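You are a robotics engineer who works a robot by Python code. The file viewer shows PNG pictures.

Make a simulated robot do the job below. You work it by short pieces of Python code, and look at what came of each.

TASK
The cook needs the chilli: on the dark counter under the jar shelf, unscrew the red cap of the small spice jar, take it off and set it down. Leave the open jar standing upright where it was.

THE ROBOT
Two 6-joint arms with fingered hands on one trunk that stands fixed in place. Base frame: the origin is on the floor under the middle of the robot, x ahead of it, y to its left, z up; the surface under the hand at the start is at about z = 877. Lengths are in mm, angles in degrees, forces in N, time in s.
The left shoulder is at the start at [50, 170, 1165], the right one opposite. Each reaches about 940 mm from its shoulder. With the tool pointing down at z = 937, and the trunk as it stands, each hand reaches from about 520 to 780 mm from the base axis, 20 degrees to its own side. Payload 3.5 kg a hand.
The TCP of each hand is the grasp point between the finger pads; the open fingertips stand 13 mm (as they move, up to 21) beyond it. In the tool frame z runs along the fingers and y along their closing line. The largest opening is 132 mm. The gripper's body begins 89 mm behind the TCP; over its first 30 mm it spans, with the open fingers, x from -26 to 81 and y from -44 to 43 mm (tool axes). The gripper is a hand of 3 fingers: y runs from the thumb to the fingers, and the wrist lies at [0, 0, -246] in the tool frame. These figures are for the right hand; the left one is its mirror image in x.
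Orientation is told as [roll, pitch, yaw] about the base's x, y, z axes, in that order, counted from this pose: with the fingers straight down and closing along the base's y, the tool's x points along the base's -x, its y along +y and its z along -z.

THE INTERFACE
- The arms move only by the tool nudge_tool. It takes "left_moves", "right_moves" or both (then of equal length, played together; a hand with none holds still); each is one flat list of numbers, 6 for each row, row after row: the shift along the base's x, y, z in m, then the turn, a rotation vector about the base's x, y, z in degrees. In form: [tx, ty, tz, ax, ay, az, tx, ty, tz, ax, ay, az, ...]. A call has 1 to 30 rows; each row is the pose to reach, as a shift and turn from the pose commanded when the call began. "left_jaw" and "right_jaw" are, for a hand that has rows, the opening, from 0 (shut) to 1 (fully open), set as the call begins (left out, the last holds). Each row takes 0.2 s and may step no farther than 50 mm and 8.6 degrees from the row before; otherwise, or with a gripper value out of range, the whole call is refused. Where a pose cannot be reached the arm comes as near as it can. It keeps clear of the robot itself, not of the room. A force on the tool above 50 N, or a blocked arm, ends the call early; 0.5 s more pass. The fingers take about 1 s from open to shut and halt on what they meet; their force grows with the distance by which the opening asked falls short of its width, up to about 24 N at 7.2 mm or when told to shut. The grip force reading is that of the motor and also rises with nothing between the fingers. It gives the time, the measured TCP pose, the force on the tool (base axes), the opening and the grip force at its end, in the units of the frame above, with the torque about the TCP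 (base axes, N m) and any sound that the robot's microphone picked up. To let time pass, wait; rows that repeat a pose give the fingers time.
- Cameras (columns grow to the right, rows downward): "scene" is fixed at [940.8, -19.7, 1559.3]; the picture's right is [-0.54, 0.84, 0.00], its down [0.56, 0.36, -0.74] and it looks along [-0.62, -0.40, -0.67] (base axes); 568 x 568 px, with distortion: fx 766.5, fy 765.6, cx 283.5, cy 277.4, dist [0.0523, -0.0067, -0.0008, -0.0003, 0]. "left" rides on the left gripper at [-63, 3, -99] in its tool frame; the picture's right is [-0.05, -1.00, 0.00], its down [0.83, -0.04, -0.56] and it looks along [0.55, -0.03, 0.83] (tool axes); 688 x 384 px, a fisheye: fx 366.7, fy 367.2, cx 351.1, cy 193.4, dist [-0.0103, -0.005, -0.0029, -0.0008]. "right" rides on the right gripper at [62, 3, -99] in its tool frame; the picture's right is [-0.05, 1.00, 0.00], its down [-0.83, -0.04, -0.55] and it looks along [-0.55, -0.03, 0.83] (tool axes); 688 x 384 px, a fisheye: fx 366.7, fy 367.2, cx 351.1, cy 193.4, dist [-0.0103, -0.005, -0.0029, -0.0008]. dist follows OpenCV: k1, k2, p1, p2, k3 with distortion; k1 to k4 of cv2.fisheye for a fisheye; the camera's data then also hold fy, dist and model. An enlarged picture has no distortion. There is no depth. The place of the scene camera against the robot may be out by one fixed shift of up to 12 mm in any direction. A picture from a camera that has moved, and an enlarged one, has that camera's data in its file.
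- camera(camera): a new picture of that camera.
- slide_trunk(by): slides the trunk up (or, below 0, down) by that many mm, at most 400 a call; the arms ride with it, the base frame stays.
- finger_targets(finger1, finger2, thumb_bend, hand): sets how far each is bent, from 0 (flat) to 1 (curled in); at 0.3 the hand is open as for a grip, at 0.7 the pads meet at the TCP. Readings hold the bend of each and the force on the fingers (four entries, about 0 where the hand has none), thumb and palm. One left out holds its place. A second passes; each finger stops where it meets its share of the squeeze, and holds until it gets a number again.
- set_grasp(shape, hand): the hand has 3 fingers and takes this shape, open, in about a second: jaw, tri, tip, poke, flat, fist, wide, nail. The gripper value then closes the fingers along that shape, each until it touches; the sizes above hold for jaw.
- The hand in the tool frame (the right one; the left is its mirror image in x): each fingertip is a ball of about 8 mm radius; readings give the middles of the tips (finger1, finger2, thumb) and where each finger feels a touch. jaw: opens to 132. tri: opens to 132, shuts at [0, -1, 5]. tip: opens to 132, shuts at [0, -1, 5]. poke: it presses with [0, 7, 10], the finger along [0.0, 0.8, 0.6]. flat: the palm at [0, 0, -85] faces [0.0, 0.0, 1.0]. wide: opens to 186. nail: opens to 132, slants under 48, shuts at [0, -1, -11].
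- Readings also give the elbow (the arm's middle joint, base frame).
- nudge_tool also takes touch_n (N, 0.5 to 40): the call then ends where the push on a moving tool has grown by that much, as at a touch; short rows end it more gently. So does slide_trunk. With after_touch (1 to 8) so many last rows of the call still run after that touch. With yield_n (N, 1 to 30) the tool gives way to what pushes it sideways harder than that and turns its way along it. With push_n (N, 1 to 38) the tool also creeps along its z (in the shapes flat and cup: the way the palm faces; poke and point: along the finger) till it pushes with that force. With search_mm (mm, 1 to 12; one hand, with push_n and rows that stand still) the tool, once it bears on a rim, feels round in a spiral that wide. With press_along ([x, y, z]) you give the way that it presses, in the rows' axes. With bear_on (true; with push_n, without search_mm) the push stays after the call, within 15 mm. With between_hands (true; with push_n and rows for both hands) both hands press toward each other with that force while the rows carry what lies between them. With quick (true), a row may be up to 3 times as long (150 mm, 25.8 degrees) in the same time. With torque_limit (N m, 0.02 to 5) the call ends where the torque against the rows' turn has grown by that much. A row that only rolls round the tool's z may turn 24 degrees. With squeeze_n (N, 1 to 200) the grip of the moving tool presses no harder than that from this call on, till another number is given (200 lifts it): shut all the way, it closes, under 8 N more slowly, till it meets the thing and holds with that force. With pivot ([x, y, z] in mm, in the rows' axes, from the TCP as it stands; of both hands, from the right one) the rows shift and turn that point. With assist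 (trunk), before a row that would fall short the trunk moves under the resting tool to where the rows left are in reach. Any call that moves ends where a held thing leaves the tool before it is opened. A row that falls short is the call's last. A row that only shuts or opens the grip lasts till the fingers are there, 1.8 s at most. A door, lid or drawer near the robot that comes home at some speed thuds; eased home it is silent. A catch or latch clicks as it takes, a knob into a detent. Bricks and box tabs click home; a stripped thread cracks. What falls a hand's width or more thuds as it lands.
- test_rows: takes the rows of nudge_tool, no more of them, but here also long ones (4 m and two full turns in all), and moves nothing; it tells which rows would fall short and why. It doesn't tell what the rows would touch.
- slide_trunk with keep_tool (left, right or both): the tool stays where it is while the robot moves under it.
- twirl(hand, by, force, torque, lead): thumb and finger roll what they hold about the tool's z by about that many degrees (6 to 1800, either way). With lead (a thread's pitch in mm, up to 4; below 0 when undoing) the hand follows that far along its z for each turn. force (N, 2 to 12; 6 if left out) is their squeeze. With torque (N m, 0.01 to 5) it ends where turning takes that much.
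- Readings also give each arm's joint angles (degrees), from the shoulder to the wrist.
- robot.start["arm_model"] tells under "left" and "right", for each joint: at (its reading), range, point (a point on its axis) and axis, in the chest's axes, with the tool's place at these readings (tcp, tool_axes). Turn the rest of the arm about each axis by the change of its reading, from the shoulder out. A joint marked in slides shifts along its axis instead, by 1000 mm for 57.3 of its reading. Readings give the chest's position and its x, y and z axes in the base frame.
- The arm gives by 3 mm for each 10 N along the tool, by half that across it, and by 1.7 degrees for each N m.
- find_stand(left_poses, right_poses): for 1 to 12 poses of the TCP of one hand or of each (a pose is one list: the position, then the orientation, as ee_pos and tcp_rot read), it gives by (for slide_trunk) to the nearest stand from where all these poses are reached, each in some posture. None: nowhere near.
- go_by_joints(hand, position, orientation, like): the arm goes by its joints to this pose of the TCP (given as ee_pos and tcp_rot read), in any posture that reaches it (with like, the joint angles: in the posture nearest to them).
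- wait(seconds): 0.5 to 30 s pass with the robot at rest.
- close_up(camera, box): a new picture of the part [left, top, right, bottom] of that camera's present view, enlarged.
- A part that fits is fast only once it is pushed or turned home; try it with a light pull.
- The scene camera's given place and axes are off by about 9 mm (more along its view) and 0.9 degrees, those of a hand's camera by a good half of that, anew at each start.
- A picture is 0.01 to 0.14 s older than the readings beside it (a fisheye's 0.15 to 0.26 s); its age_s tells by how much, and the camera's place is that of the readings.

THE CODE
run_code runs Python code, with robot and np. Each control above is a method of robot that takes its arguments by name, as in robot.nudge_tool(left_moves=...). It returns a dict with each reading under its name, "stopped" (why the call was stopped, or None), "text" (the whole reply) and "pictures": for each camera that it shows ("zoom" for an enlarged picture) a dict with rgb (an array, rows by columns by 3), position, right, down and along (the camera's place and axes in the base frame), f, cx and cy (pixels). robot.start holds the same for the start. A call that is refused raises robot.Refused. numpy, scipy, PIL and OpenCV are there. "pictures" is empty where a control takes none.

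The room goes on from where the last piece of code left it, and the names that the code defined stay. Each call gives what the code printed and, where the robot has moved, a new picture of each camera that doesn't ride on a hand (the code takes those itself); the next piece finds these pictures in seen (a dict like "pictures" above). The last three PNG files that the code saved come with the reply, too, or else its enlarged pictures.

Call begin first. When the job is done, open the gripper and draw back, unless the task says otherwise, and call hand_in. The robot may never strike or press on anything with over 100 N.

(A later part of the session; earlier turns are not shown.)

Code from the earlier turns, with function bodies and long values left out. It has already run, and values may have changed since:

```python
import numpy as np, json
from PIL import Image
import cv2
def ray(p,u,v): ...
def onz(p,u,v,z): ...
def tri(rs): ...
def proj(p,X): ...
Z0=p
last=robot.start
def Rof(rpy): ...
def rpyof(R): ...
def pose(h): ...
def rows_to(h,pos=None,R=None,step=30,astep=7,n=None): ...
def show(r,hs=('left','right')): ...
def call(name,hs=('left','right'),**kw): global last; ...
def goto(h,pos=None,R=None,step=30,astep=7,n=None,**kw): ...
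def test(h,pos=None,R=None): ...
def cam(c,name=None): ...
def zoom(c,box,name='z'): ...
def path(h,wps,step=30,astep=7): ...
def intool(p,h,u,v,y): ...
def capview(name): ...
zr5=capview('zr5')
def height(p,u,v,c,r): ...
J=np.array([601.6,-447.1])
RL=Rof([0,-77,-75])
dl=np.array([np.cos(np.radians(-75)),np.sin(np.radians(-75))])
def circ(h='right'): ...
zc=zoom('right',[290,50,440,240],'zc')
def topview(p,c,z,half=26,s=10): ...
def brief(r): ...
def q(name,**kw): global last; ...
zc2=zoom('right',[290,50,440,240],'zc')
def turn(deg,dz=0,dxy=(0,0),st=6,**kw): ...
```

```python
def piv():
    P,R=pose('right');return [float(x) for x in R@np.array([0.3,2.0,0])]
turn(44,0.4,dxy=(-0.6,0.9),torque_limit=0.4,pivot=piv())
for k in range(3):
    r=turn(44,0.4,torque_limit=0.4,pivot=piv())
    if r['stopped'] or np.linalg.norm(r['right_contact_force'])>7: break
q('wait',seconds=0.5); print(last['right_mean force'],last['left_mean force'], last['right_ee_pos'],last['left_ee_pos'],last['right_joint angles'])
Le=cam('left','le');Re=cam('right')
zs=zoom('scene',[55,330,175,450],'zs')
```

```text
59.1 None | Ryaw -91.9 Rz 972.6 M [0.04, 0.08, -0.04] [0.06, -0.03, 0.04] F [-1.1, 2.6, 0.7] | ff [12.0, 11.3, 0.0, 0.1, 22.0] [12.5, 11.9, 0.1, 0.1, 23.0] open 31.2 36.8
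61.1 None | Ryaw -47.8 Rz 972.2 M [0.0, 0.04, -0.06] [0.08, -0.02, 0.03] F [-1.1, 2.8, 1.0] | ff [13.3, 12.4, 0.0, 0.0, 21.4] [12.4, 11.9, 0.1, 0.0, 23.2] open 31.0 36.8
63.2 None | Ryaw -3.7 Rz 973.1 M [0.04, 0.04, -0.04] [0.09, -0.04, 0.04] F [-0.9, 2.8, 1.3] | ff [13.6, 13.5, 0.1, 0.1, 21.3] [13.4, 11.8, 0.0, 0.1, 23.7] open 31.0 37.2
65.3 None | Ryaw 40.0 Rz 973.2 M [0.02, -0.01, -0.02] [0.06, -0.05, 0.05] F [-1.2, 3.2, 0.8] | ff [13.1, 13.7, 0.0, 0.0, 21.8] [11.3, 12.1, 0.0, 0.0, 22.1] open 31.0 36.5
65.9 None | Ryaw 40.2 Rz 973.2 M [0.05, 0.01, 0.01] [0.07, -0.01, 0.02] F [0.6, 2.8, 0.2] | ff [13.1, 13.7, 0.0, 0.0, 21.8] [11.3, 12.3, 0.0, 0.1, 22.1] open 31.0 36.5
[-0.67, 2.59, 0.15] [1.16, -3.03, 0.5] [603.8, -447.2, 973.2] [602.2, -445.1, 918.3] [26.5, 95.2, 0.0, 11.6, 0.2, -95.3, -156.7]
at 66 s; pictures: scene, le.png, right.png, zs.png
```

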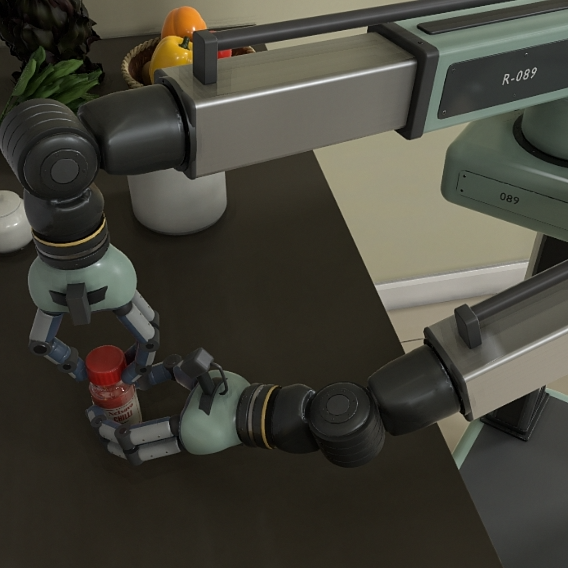

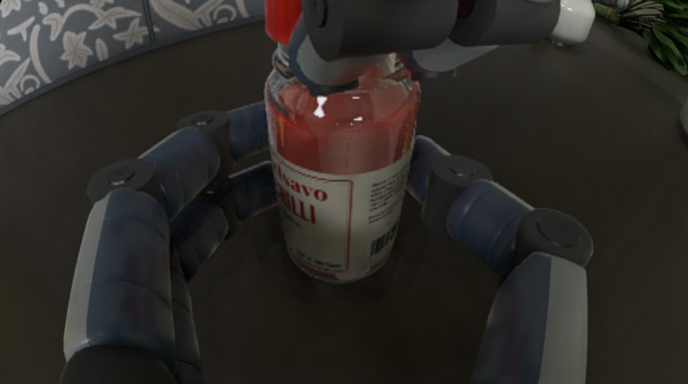

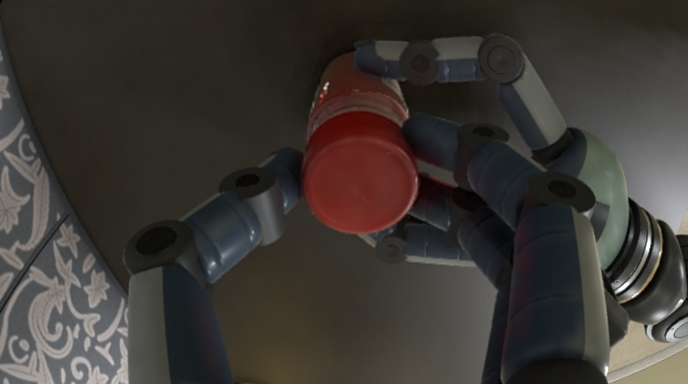

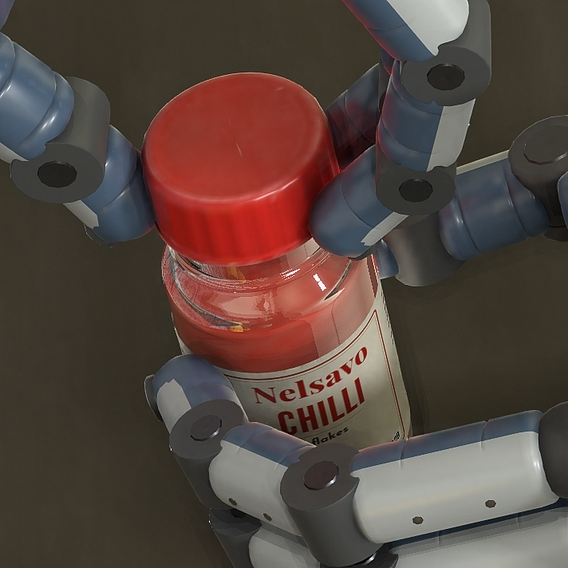

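```python
q('nudge_tool',right_moves=[-0.0003,0.0012,0,0,0,0]*3); print(last['right_mean force'] if 'right_mean force' in last else '')
for k in range(3):
    r=q('nudge_tool',right_moves=[0,0,0.001,0,0,0]*4); f=r.get('right_mean force',r['right_contact_force']);print(f,r['left_mean force'] if 'left_mean force' in r else '',r['left_ee_pos'])
    if f[2]<-3: break
zs=zoom('scene',[55,330,175,450],'zs')
```

```text
66.6 None | Ryaw 40.0 Rz 973.6 M [0.0, -0.01, 0.03] [0.09, -0.04, -0.02] F [-0.9, 1.2, 2.2] | ff [13.3, 13.3, 0.1, 0.0, 22.2] [11.1, 12.2, 0.1, 0.1, 22.0] open 31.0 36.5
[-1.58, 1.64, 1.69]
67.5 None | Ryaw 40.0 Rz 973.8 M [0.04, 0.02, -0.01] [0.09, -0.06, -0.03] F [0.1, 0.8, -0.8] | ff [9.1, 9.4, 0.0, 0.0, 15.2] [10.8, 12.1, 0.0, 0.1, 22.3] open 30.9 36.3
[-0.3, 1.55, -0.04] [0.8, -1.55, 0.66] [601.9, -444.6, 918.2]
68.4 None | Ryaw 40.0 Rz 976.1 M [-0.01, -0.03, 0.0] [0.05, -0.05, 0.01] F [-0.9, 1.1, -0.3] | ff [9.1, 9.4, 0.1, 0.1, 14.8] [11.2, 12.1, 0.0, 0.0, 22.3] open 30.9 36.3
[-0.25, 1.33, -0.49] [1.25, -1.94, 0.59] [602.0, -444.8, 918.2]
69.5 None | Ryaw 40.0 Rz 976.1 M [-0.01, -0.04, 0.01] [0.05, 0.0, 0.0] F [-0.3, 1.5, -0.5] | ff [9.8, 9.6, 0.0, 0.0, 16.5] [10.8, 12.2, 0.1, 0.1, 22.3] open 30.9 36.3
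[-0.64, 1.44, -0.45] [1.23, -1.51, 0.68] [601.9, -444.6, 918.2]
at 70 s; pictures: scene, zs.png
```

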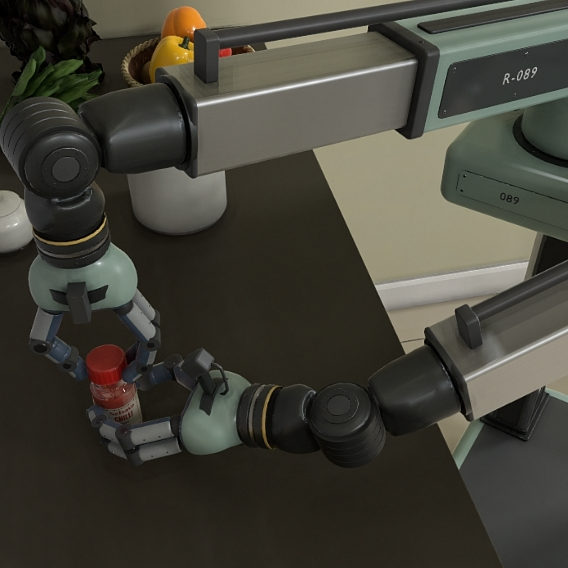

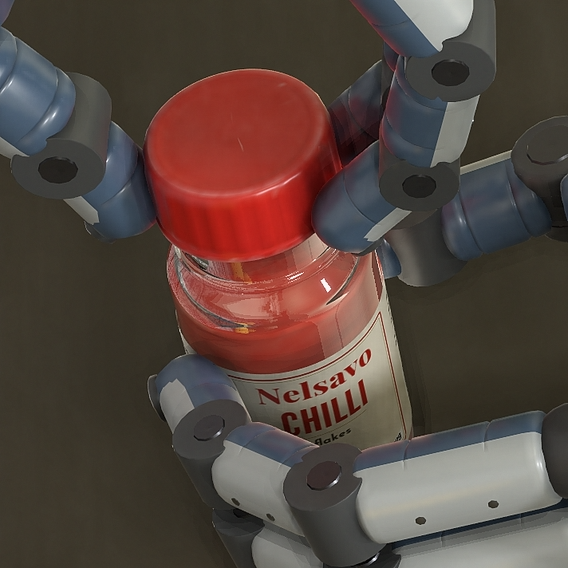

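```python
r=q('nudge_tool',right_moves=[x for i in range(1,6) for x in (-0.0003,0.0008,0.002*i,0,0,0)],touch_n=4)
print(r['right_ee_pos'],r['left_ee_pos'],r['left_contact_force'])
zs=zoom('scene',[55,320,175,440],'zs')
```

```text
71.2 None | Ryaw 40.0 Rz 987.5 M [-0.03, 0.0, -0.04] [0.04, -0.01, -0.03] F [0.2, -0.4, 0.3] | ff [9.5, 8.4, 0.0, 0.0, 15.9] [10.3, 11.9, 0.1, 0.0, 22.5] open 31.5 36.3
[605.2, -445.1, 987.5] [601.1, -444.7, 918.4] [-0.7, -0.1, 1.0]
at 71 s; pictures: scene, zs.png
```

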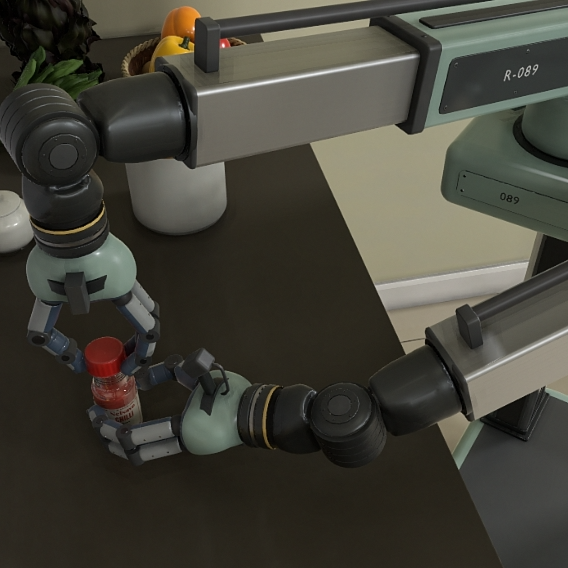

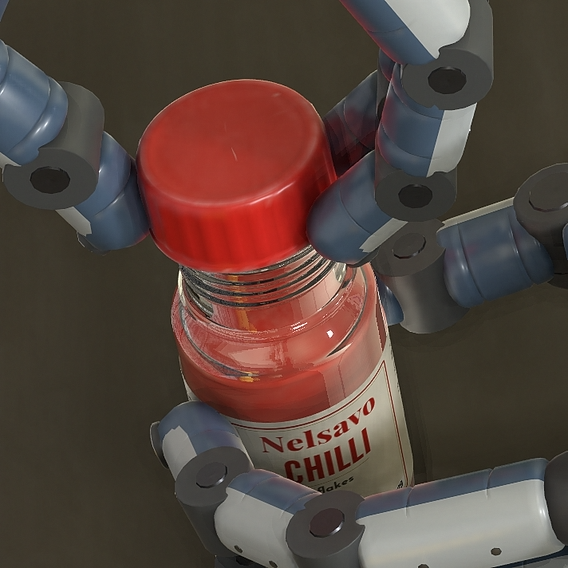

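```python
P,R=pose('right')
goto('right',[P[0],P[1],1020],None,step=8)
C=np.array([515,-555.]);RC=Rof([0,0,15])
rows=path('right',[([*C,1020],RC),([*C,925],RC)],step=18,astep=5)
t=robot.test_rows(right_moves=rows)['text'];print(t,len(rows)/6)
if t.startswith('every'): call('nudge_tool',right_moves=rows)
Rf=cam('right');Lf=cam('left')
```

```text
t 72.6 stopped: None
  right {'ee_pos': [604.1, -444.0, 1018.2], 'tcp_rot': [0.2, -0.1, 40.0], 'contact_force': [-0.2, -0.5, 0.6], 'moment': [-0.01, -0.02, 0.0], 'opening': 31.5, 'grasp_force': 16.9, 'shape': 'jaw', 'bend': [0.61, 0.61, 0.61], 'finger forces': [9.5, 8.4, 0.0, 0.1, 16.1, 0.0], 'fingertips': [[12.8, 23.9, 5.0], [-11.7, 23.0, 4.5], [-0.8, -23.0, 4.3]], 'touch': [[9.2, 19.1, 4.9], [-10.1, 18.4, 3.9], [0.9, -16.5, 3.8]], 'joint angles': [26.3, 99.2, 0.0, 11.8, 0.2, -99.3, -156.3], 'elbow': [517.1, -400.6, 1247.5]}
   ["right joints allow a turn about the tool's z of: [320.0, -10.0]"]
every row is in reach
right fingertips at the last pose, as now bent (base frame): [[498.0, -536.0, 920.0], [521.0, -530.0, 921.0], [521.0, -578.0, 922.0]] 14.0
t 75.8 stopped: None
  left {'ee_pos': [601.1, -444.9, 918.4], 'tcp_rot': [0.0, -76.8, -74.9], 'contact_force': [0.7, 0.8, 1.5], 'moment': [0.03, -0.03, 0.0], 'opening': 36.3, 'grasp_force': 23.7, 'shape': 'jaw', 'bend': [0.59, 0.59, 0.59], 'finger forces': [10.4, 12.0, 0.1, 0.0, 22.2, 0.1], 'fingertips': [[-12.1, 25.9, 5.7], [12.3, 26.1, 5.3], [0.0, -25.7, 3.6]], 'touch': [[-10.9, 20.5, 2.5], [10.6, 20.6, 5.5], [-0.4, -19.6, 3.1]], 'joint angles': [-37.9, 73.0, 0.0, 13.1, 91.0, -35.9, -11.0], 'elbow': [465.6, -154.2, 1005.5]}
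  right {'ee_pos': [515.0, -556.1, 925.8], 'tcp_rot': [-0.1, 0.2, 15.1], 'contact_force': [0.2, 0.7, 0.3], 'moment': [0.02, 0.0, -0.02], 'opening': 31.5, 'grasp_force': 16.9, 'shape': 'jaw', 'bend': [0.61, 0.61, 0.61], 'finger forces': [9.4, 8.3, 0.1, 0.1, 15.8, 0.0], 'fingertips': [[12.8, 23.9, 5.0], [-11.7, 23.0, 4.5], [-0.8, -23.0, 4.3]], 'touch': [[9.0, 19.2, 5.4], [-10.4, 17.8, 4.2], [1.3, -17.1, 3.2]], 'joint angles': [39.5, 90.7, 0.0, 10.5, -0.3, -90.8, -144.7], 'elbow': [436.9, -489.5, 1169.0]}
   ["right joints allow a turn about the tool's z of: [310.0, -20.0]"]
at 76 s; pictures: scene, right.png, left.png
```

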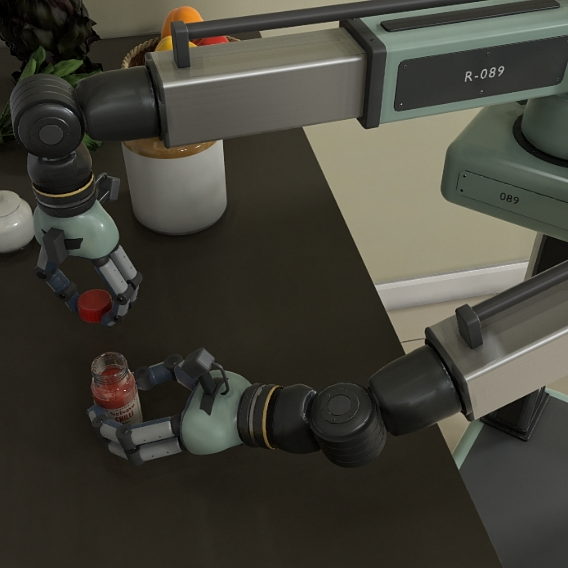

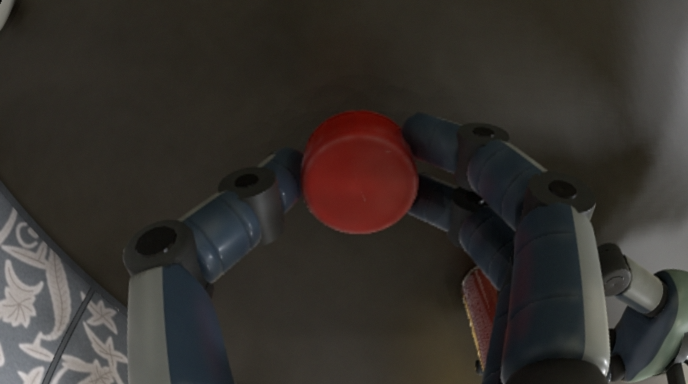

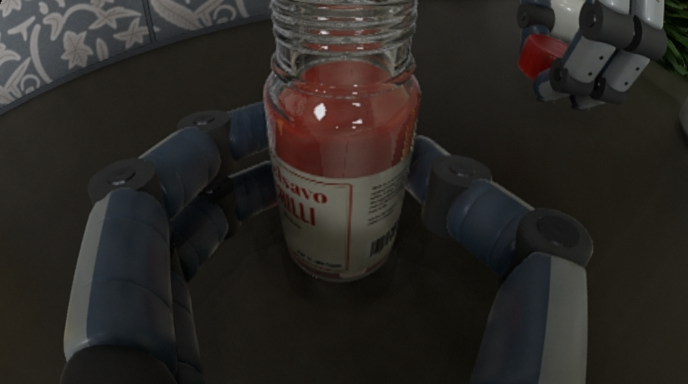

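```python
goto('right',[*C,903],RC,step=8,touch_n=3)
r=call('nudge_tool',hs=('right',),right_moves=[x for i in range(1,15) for x in (0,0,-0.0015*i,0,0,0)],touch_n=2.5)
Lg=zoom('left',[480,20,680,190],'lg')
zs=zoom('scene',[40,270,170,400],'zs')
```

```text
t 77.3 stopped: None
  right {'ee_pos': [515.1, -553.5, 902.8], 'tcp_rot': [-0.1, 0.2, 15.1], 'contact_force': [-0.8, 0.0, -0.3], 'moment': [0.03, 0.05, 0.0], 'opening': 30.9, 'grasp_force': 16.6, 'shape': 'jaw', 'bend': [0.61, 0.61, 0.61], 'finger forces': [9.7, 7.7, 0.0, 0.0, 15.5, 0.0], 'fingertips': [[12.8, 23.9, 5.0], [-11.7, 23.0, 4.5], [-0.8, -23.0, 4.3]], 'touch': [[9.6, 19.3, 4.7], [-9.6, 18.2, 4.4], [1.2, -16.7, 3.7]], 'joint angles': [39.4, 88.6, 0.0, 10.5, -0.3, -88.6, -144.5], 'elbow': [438.8, -488.6, 1153.2]}
   ["right joints allow a turn about the tool's z of: [310.0, -20.0]"]
t 79.9 stopped: stopped in row 10 (right hand): the force on the tool changed by as much as was asked; the commanded pose now lies on the row's line, as far along as the tool got
  right {'ee_pos': [514.9, -554.7, 891.1], 'tcp_rot': [-0.1, 0.2, 15.1], 'contact_force': [0.9, -0.3, 1.2], 'moment': [-0.02, 0.01, 0.04], 'opening': 30.8, 'grasp_force': 20.3, 'shape': 'jaw', 'bend': [0.61, 0.61, 0.61], 'finger forces': [11.3, 9.3, 0.0, 0.1, 19.5, 0.0], 'fingertips': [[12.8, 23.9, 5.0], [-11.4, 23.5, 5.1], [-0.8, -23.0, 4.3]], 'touch': [[9.2, 19.5, 4.7], [-9.6, 17.8, 4.5], [0.5, -18.4, 5.4]], 'joint angles': [39.5, 87.5, 0.0, 10.5, -0.3, -87.5, -144.6], 'elbow': [441.0, -489.1, 1141.3]}
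   ["right joints allow a turn about the tool's z of: [310.0, -20.0]", "stopped in row 10 (right hand): the force on the tool changed by as much as was asked; the commanded pose now lies on the row's line, as far along as the tool got"]
at 80 s; pictures: scene, lg.png, zs.png
```

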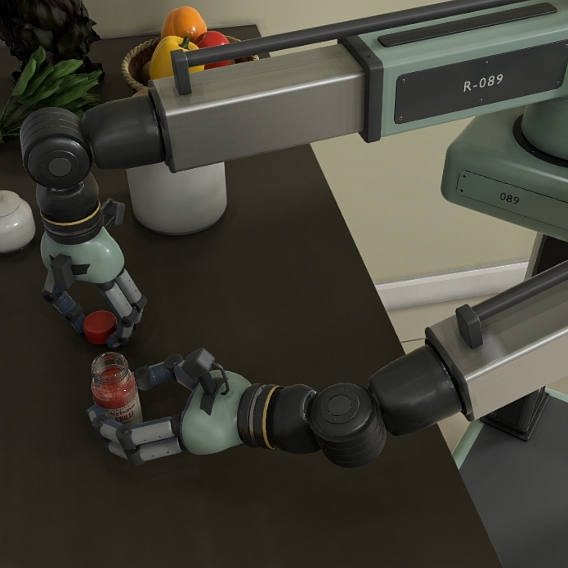

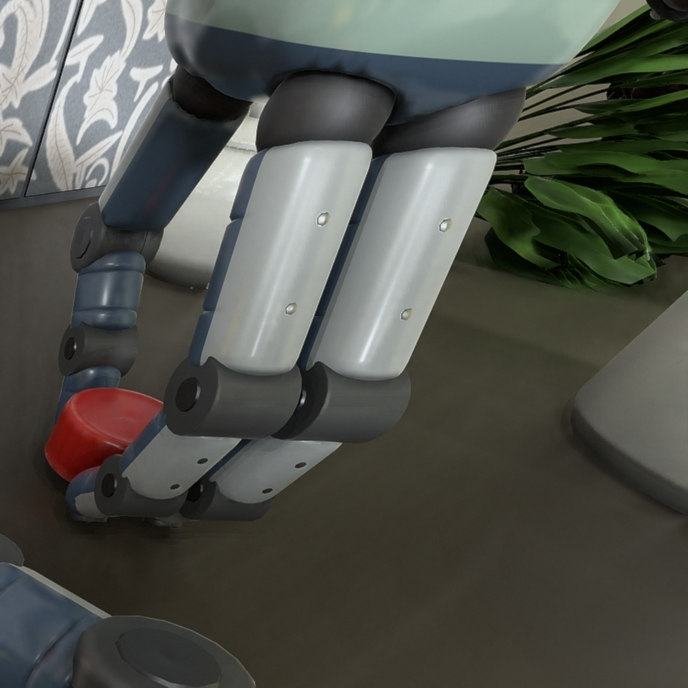

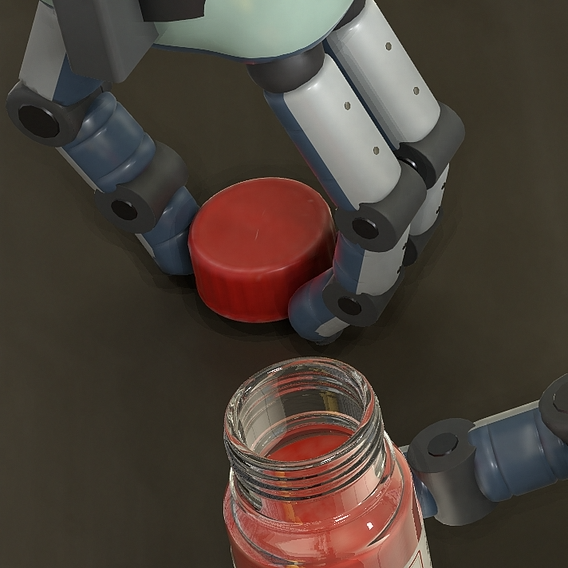

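```python
q('nudge_tool',right_moves=[0,0,0,0,0,0]*4,right_jaw=0.0,squeeze_n=3)
q('nudge_tool',right_moves=[0,0,0,0,0,0]*4,right_jaw=0.31)
q('nudge_tool',right_moves=[0,0,0,0,0,0]*3,right_jaw=0.45)
goto('right',[*C,940],RC,step=10)
goto('right',[*(C+[-15,0]),1060],RC,step=25)
r=q('wait',seconds=0.5);print(r['left_mean force'],r['left_ee_pos'],r['left_tcp_rot'])
r=q('nudge_tool',left_moves=[0,0,-0.001,0,0,0]*4);print(r['left_mean force'],r['left_ee_pos'])
Rg=cam('right');Lg=cam('left')
```

```text
81.0 None | Ryaw 15.1 Rz 891.3 M [0.01, -0.02, 0.0] [0.08, -0.02, 0.0] F [0.4, 0.2, 1.7] | ff [3.4, 2.0, 0.1, 0.0, 5.5] [10.4, 12.0, 0.0, 0.0, 22.3] open 32.9 36.3
82.6 None | Ryaw 15.1 Rz 891.2 M [0.0, 0.01, 0.0] [0.04, -0.02, 0.01] F [0.2, -1.0, 1.2] | ff [0.4, 0.0, 0.1, 0.1, 0.6] [10.5, 12.0, 0.0, 0.0, 22.3] open 40.1 36.3
83.9 None | Ryaw 15.1 Rz 891.3 M [0.03, -0.01, 0.0] [0.06, -0.01, -0.01] F [0.9, 0.6, 0.5] | ff [1.0, 0.1, 0.0, 0.0, 0.0] [10.4, 12.0, 0.1, 0.1, 22.3] open 61.2 36.3
t 85.4 stopped: None
  right {'ee_pos': [514.5, -555.6, 939.7], 'tcp_rot': [0.1, -0.3, 14.6], 'contact_force': [-0.2, -0.2, -0.5], 'moment': [0.01, -0.01, 0.0], 'opening': 60.4, 'grasp_force': 0.2, 'shape': 'jaw', 'bend': [0.52, 0.52, 0.51], 'finger forces': [0.0, 0.1, 0.1, 0.1, 0.0, 0.0], 'fingertips': [[11.5, 38.3, 4.8], [-12.3, 38.4, 4.8], [0.6, -39.5, 3.6]], 'joint angles': [39.7, 92.1, 0.0, 10.5, 0.3, -92.0, -144.3], 'elbow': [438.1, -490.3, 1183.2]}
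   ["right joints allow a turn about the tool's z of: [310.0, -20.0]"]
t 87.0 stopped: None
  right {'ee_pos': [500.6, -555.2, 1060.4], 'tcp_rot': [-0.1, 0.1, 15.2], 'contact_force': [-0.3, -1.4, -0.5], 'moment': [0.0, 0.01, 0.04], 'opening': 60.3, 'grasp_force': 0.1, 'shape': 'jaw', 'bend': [0.52, 0.52, 0.51], 'finger forces': [0.0, 0.0, 0.1, 0.1, 0.0, 0.0], 'fingertips': [[11.5, 38.3, 4.8], [-12.3, 38.4, 4.8], [0.6, -39.5, 3.6]], 'joint angles': [40.3, 103.6, 0.0, 10.8, -0.2, -103.6, -145.4], 'elbow': [427.2, -490.5, 1284.5]}
   ["right joints allow a turn about the tool's z of: [310.0, -20.0]"]
87.5 None | Ryaw 15.2 Rz 1060.5 M [0.0, -0.05, 0.0] [0.0, 0.01, 0.01] F [0.3, 0.4, 0.5] | ff [0.1, 0.0, 0.0, 0.0, 0.0] [10.4, 12.0, 0.0, 0.1, 22.3] open 60.3 36.6
[0.47, 0.79, 0.87] [601.0, -444.9, 918.4] [0.0, -76.7, -75.0]
88.3 None | Ryaw 15.2 Rz 1060.4 M [-0.03, 0.02, 0.03] [0.04, -0.04, 0.01] F [-0.2, 0.0, 0.3] | ff [0.0, 0.0, 0.1, 0.0, 0.0] [10.4, 11.8, 0.0, 0.1, 22.6] open 60.3 36.3
[-0.15, -0.47, 2.17] [601.1, -444.6, 918.3]
at 88 s; pictures: scene, right.png, left.png
```

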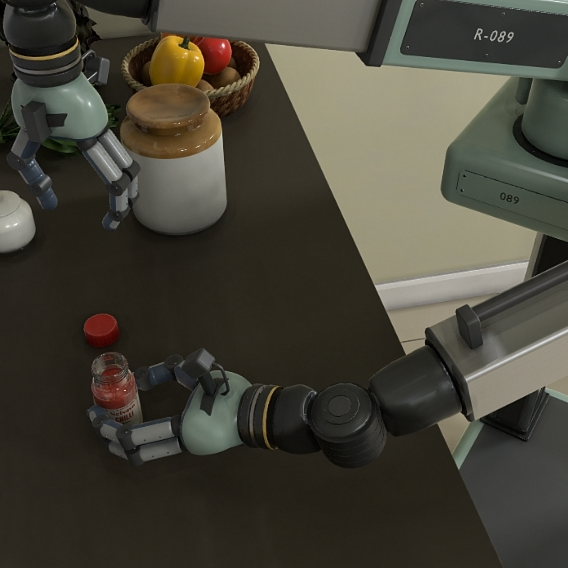

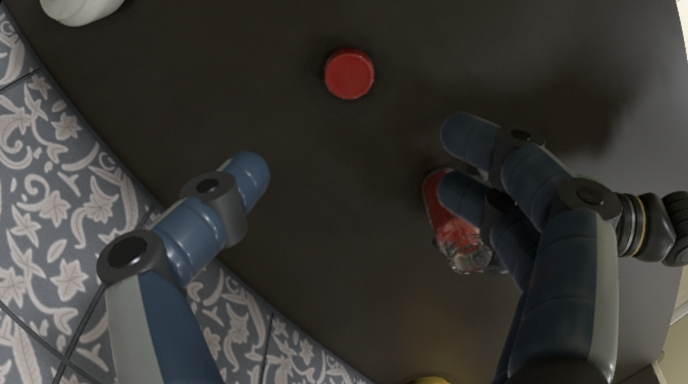

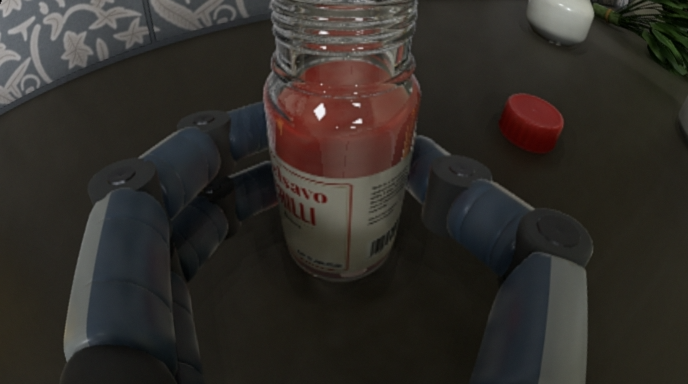

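```python
q('nudge_tool',left_moves=[0,0,0,0,0,0]*4,left_jaw=0.0,squeeze_n=6)
q('nudge_tool',left_moves=[0,0,0,0,0,0]*4,left_jaw=0.0,squeeze_n=2)
q('nudge_tool',left_moves=[0,0,0,0,0,0]*4,left_jaw=0.37)
call('nudge_tool',hs=('left',),left_moves=[0,0,0,0,0,0]*4,left_jaw=0.65)
Lh=cam('left')
```

```text
89.7 None | Ryaw 15.2 Rz 1060.4 M [0.02, 0.02, -0.02] [0.06, -0.06, -0.01] F [-0.5, 0.5, -0.9] | ff [0.0, 0.1, 0.1, 0.1, 0.0] [3.2, 4.1, 0.0, 0.0, 7.0] open 60.3 36.4
90.8 None | Ryaw 15.2 Rz 1060.4 M [0.0, -0.02, -0.02] [0.06, 0.0, 0.0] F [-0.9, 0.3, -0.2] | ff [0.0, 0.0, 0.0, 0.1, 0.1] [1.6, 1.9, 0.1, 0.0, 3.2] open 60.3 37.5
92.4 None | Ryaw 15.2 Rz 1060.3 M [0.0, -0.01, -0.02] [0.02, 0.0, -0.02] F [-0.8, 0.0, -1.2] | ff [0.0, 0.0, 0.1, 0.0, 0.1] [0.0, 0.0, 0.0, 0.0, 0.1] open 60.3 48.0
t 93.8 stopped: None
  left {'ee_pos': [601.8, -443.2, 916.5], 'tcp_rot': [-0.2, -76.9, -74.8], 'contact_force': [-0.5, 0.2, 0.1], 'mean force': [-0.27, -0.04, -0.01], 'moment': [-0.02, 0.02, -0.02], 'opening': 86.4, 'grasp_force': 0.0, 'shape': 'jaw', 'bend': [0.44, 0.44, 0.44], 'finger forces': [0.1, 0.0, 0.1, 0.0, 0.1, 0.0], 'fingertips': [[-11.9, 50.6, 5.8], [12.0, 51.1, 4.8], [0.2, -52.4, 4.2]], 'joint angles': [-37.9, 72.9, 0.0, 13.1, 91.3, -36.0, -11.2], 'elbow': [465.3, -150.6, 1001.2]}
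   ["left joints allow a turn about the tool's z of: [160.0, -180.0]"]
at 94 s; pictures: scene, left.png
```

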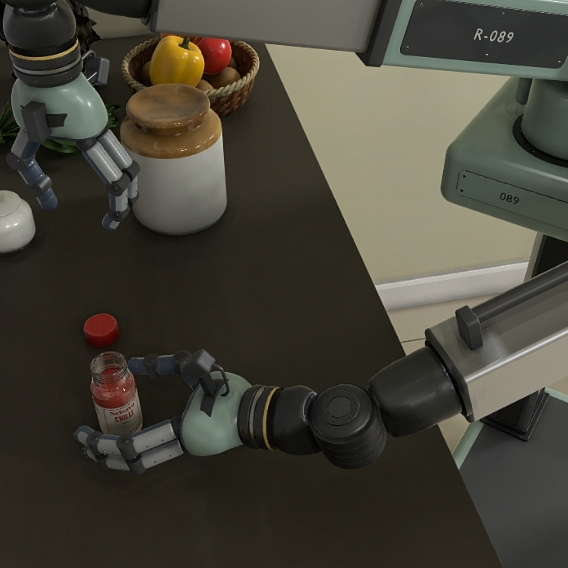

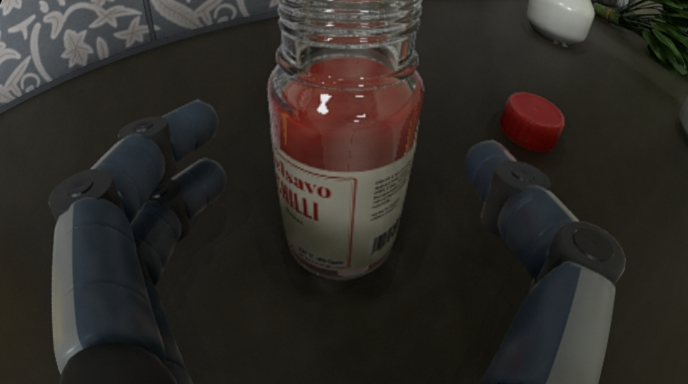

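```python
rows=path('left',[([*(J-dl*70),932],RL),([*(J-dl*160),1040],Rof([0,-68,-75]))],step=15,astep=5)
t=robot.test_rows(left_moves=rows)['text'];print(t,len(rows)/6)
if t.startswith('every'):
    call('nudge_tool',hs=('left',),left_moves=rows)
    q('nudge_tool',left_moves=[0,0,0,0,0,0]*3,right_moves=[0,0,0.012,0,0,0,0,0,0.024,0,0,0,0,0,0.036,0,0,0],left_jaw=1.0,right_jaw=1.0)
    q('wait',seconds=1)
Li=cam('left')
zf=zoom('scene',[55,330,175,450],'zf0')
Image.fromarray(np.hstack([Z0['rgb'],zf['rgb']])).save('cmp.png')
zf2=zoom('scene',[20,290,200,470],'zf')
Image.fromarray(Li['rgb']).save('left.png')
```

```text
every row is in reach
left fingertips at the last pose, as now bent (base frame): [[611.0, -290.0, 1050.0], [609.0, -281.0, 1028.0], [510.0, -311.0, 1040.0]] 15.0
t 97.9 stopped: None
  left {'ee_pos': [558.9, -292.7, 1040.5], 'tcp_rot': [0.1, -67.9, -75.3], 'contact_force': [0.8, 0.9, 0.1], 'moment': [0.01, 0.0, -0.01], 'opening': 86.4, 'grasp_force': 0.1, 'shape': 'jaw', 'bend': [0.44, 0.44, 0.44], 'finger forces': [0.0, 0.1, 0.1, 0.0, 0.0, 0.1], 'fingertips': [[-11.9, 50.9, 5.1], [12.0, 51.1, 4.8], [0.2, -52.4, 4.2]], 'joint angles': [-28.2, 86.6, 0.0, 5.3, 63.5, -49.2, 15.3], 'elbow': [411.5, -24.7, 1139.3]}
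   ["left joints allow a turn about the tool's z of: [180.0, -150.0]"]
99.0 None | Ryaw 15.2 Rz 1095.7 M [0.0, -0.01, -0.03] [0.04, -0.02, 0.02] F [-0.1, 0.7, -0.1] | ff [0.0, 0.0, 0.1, 0.0, 0.0] [0.0, 0.1, 0.0, 0.1, 0.0] open 131.1 131.1
100.0 None | Ryaw 15.2 Rz 1095.8 M [-0.01, -0.01, 0.0] [0.0, 0.01, -0.01] F [-0.1, -0.3, -0.4] | ff [0.0, 0.2, 0.1, 0.1, 0.0] [0.1, 0.1, 0.0, 0.0, 0.0] open 131.1 131.1
at 100 s; pictures: scene, cmp.png, zf.png, left.png
```

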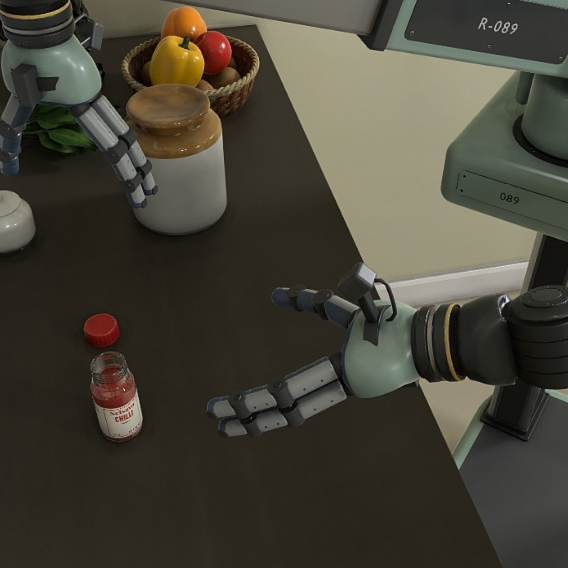

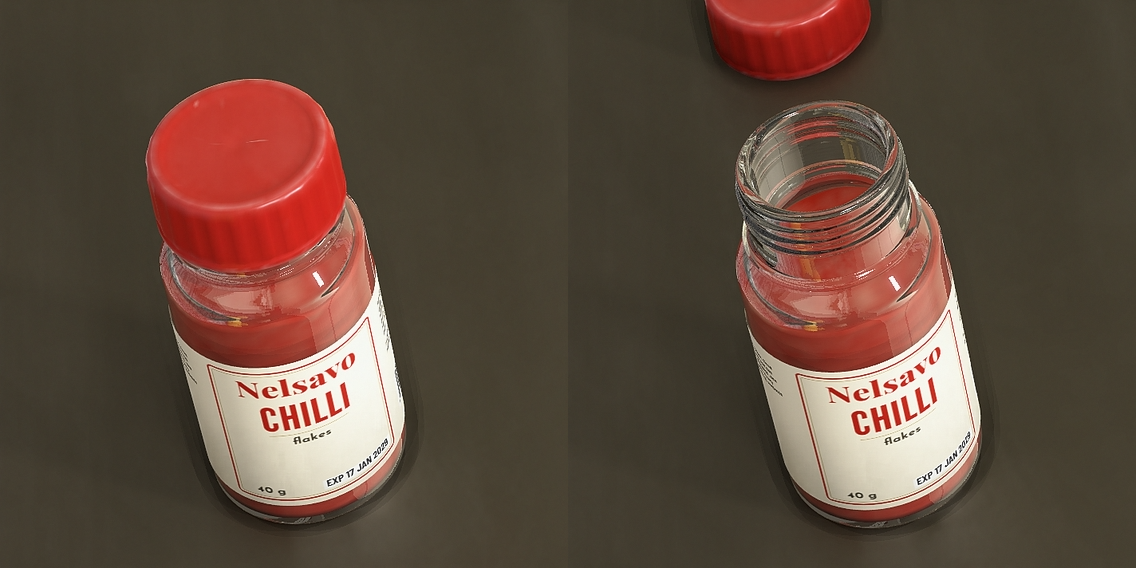

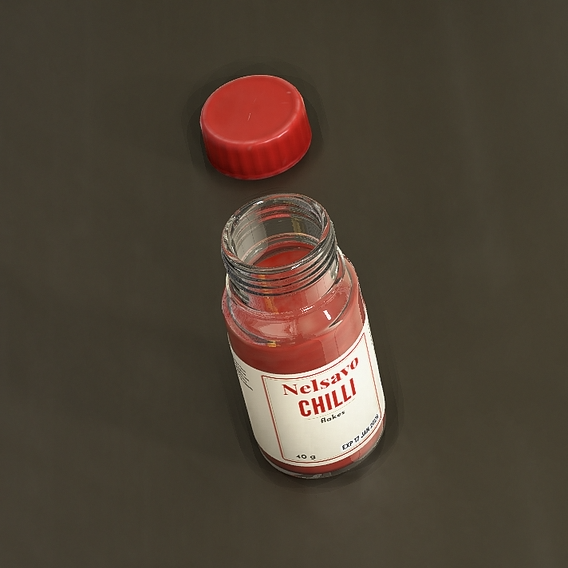

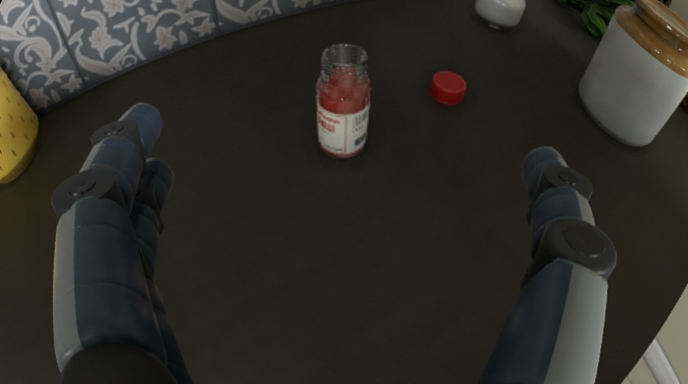

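Request:
hand_in()

```text
Handed in.
```

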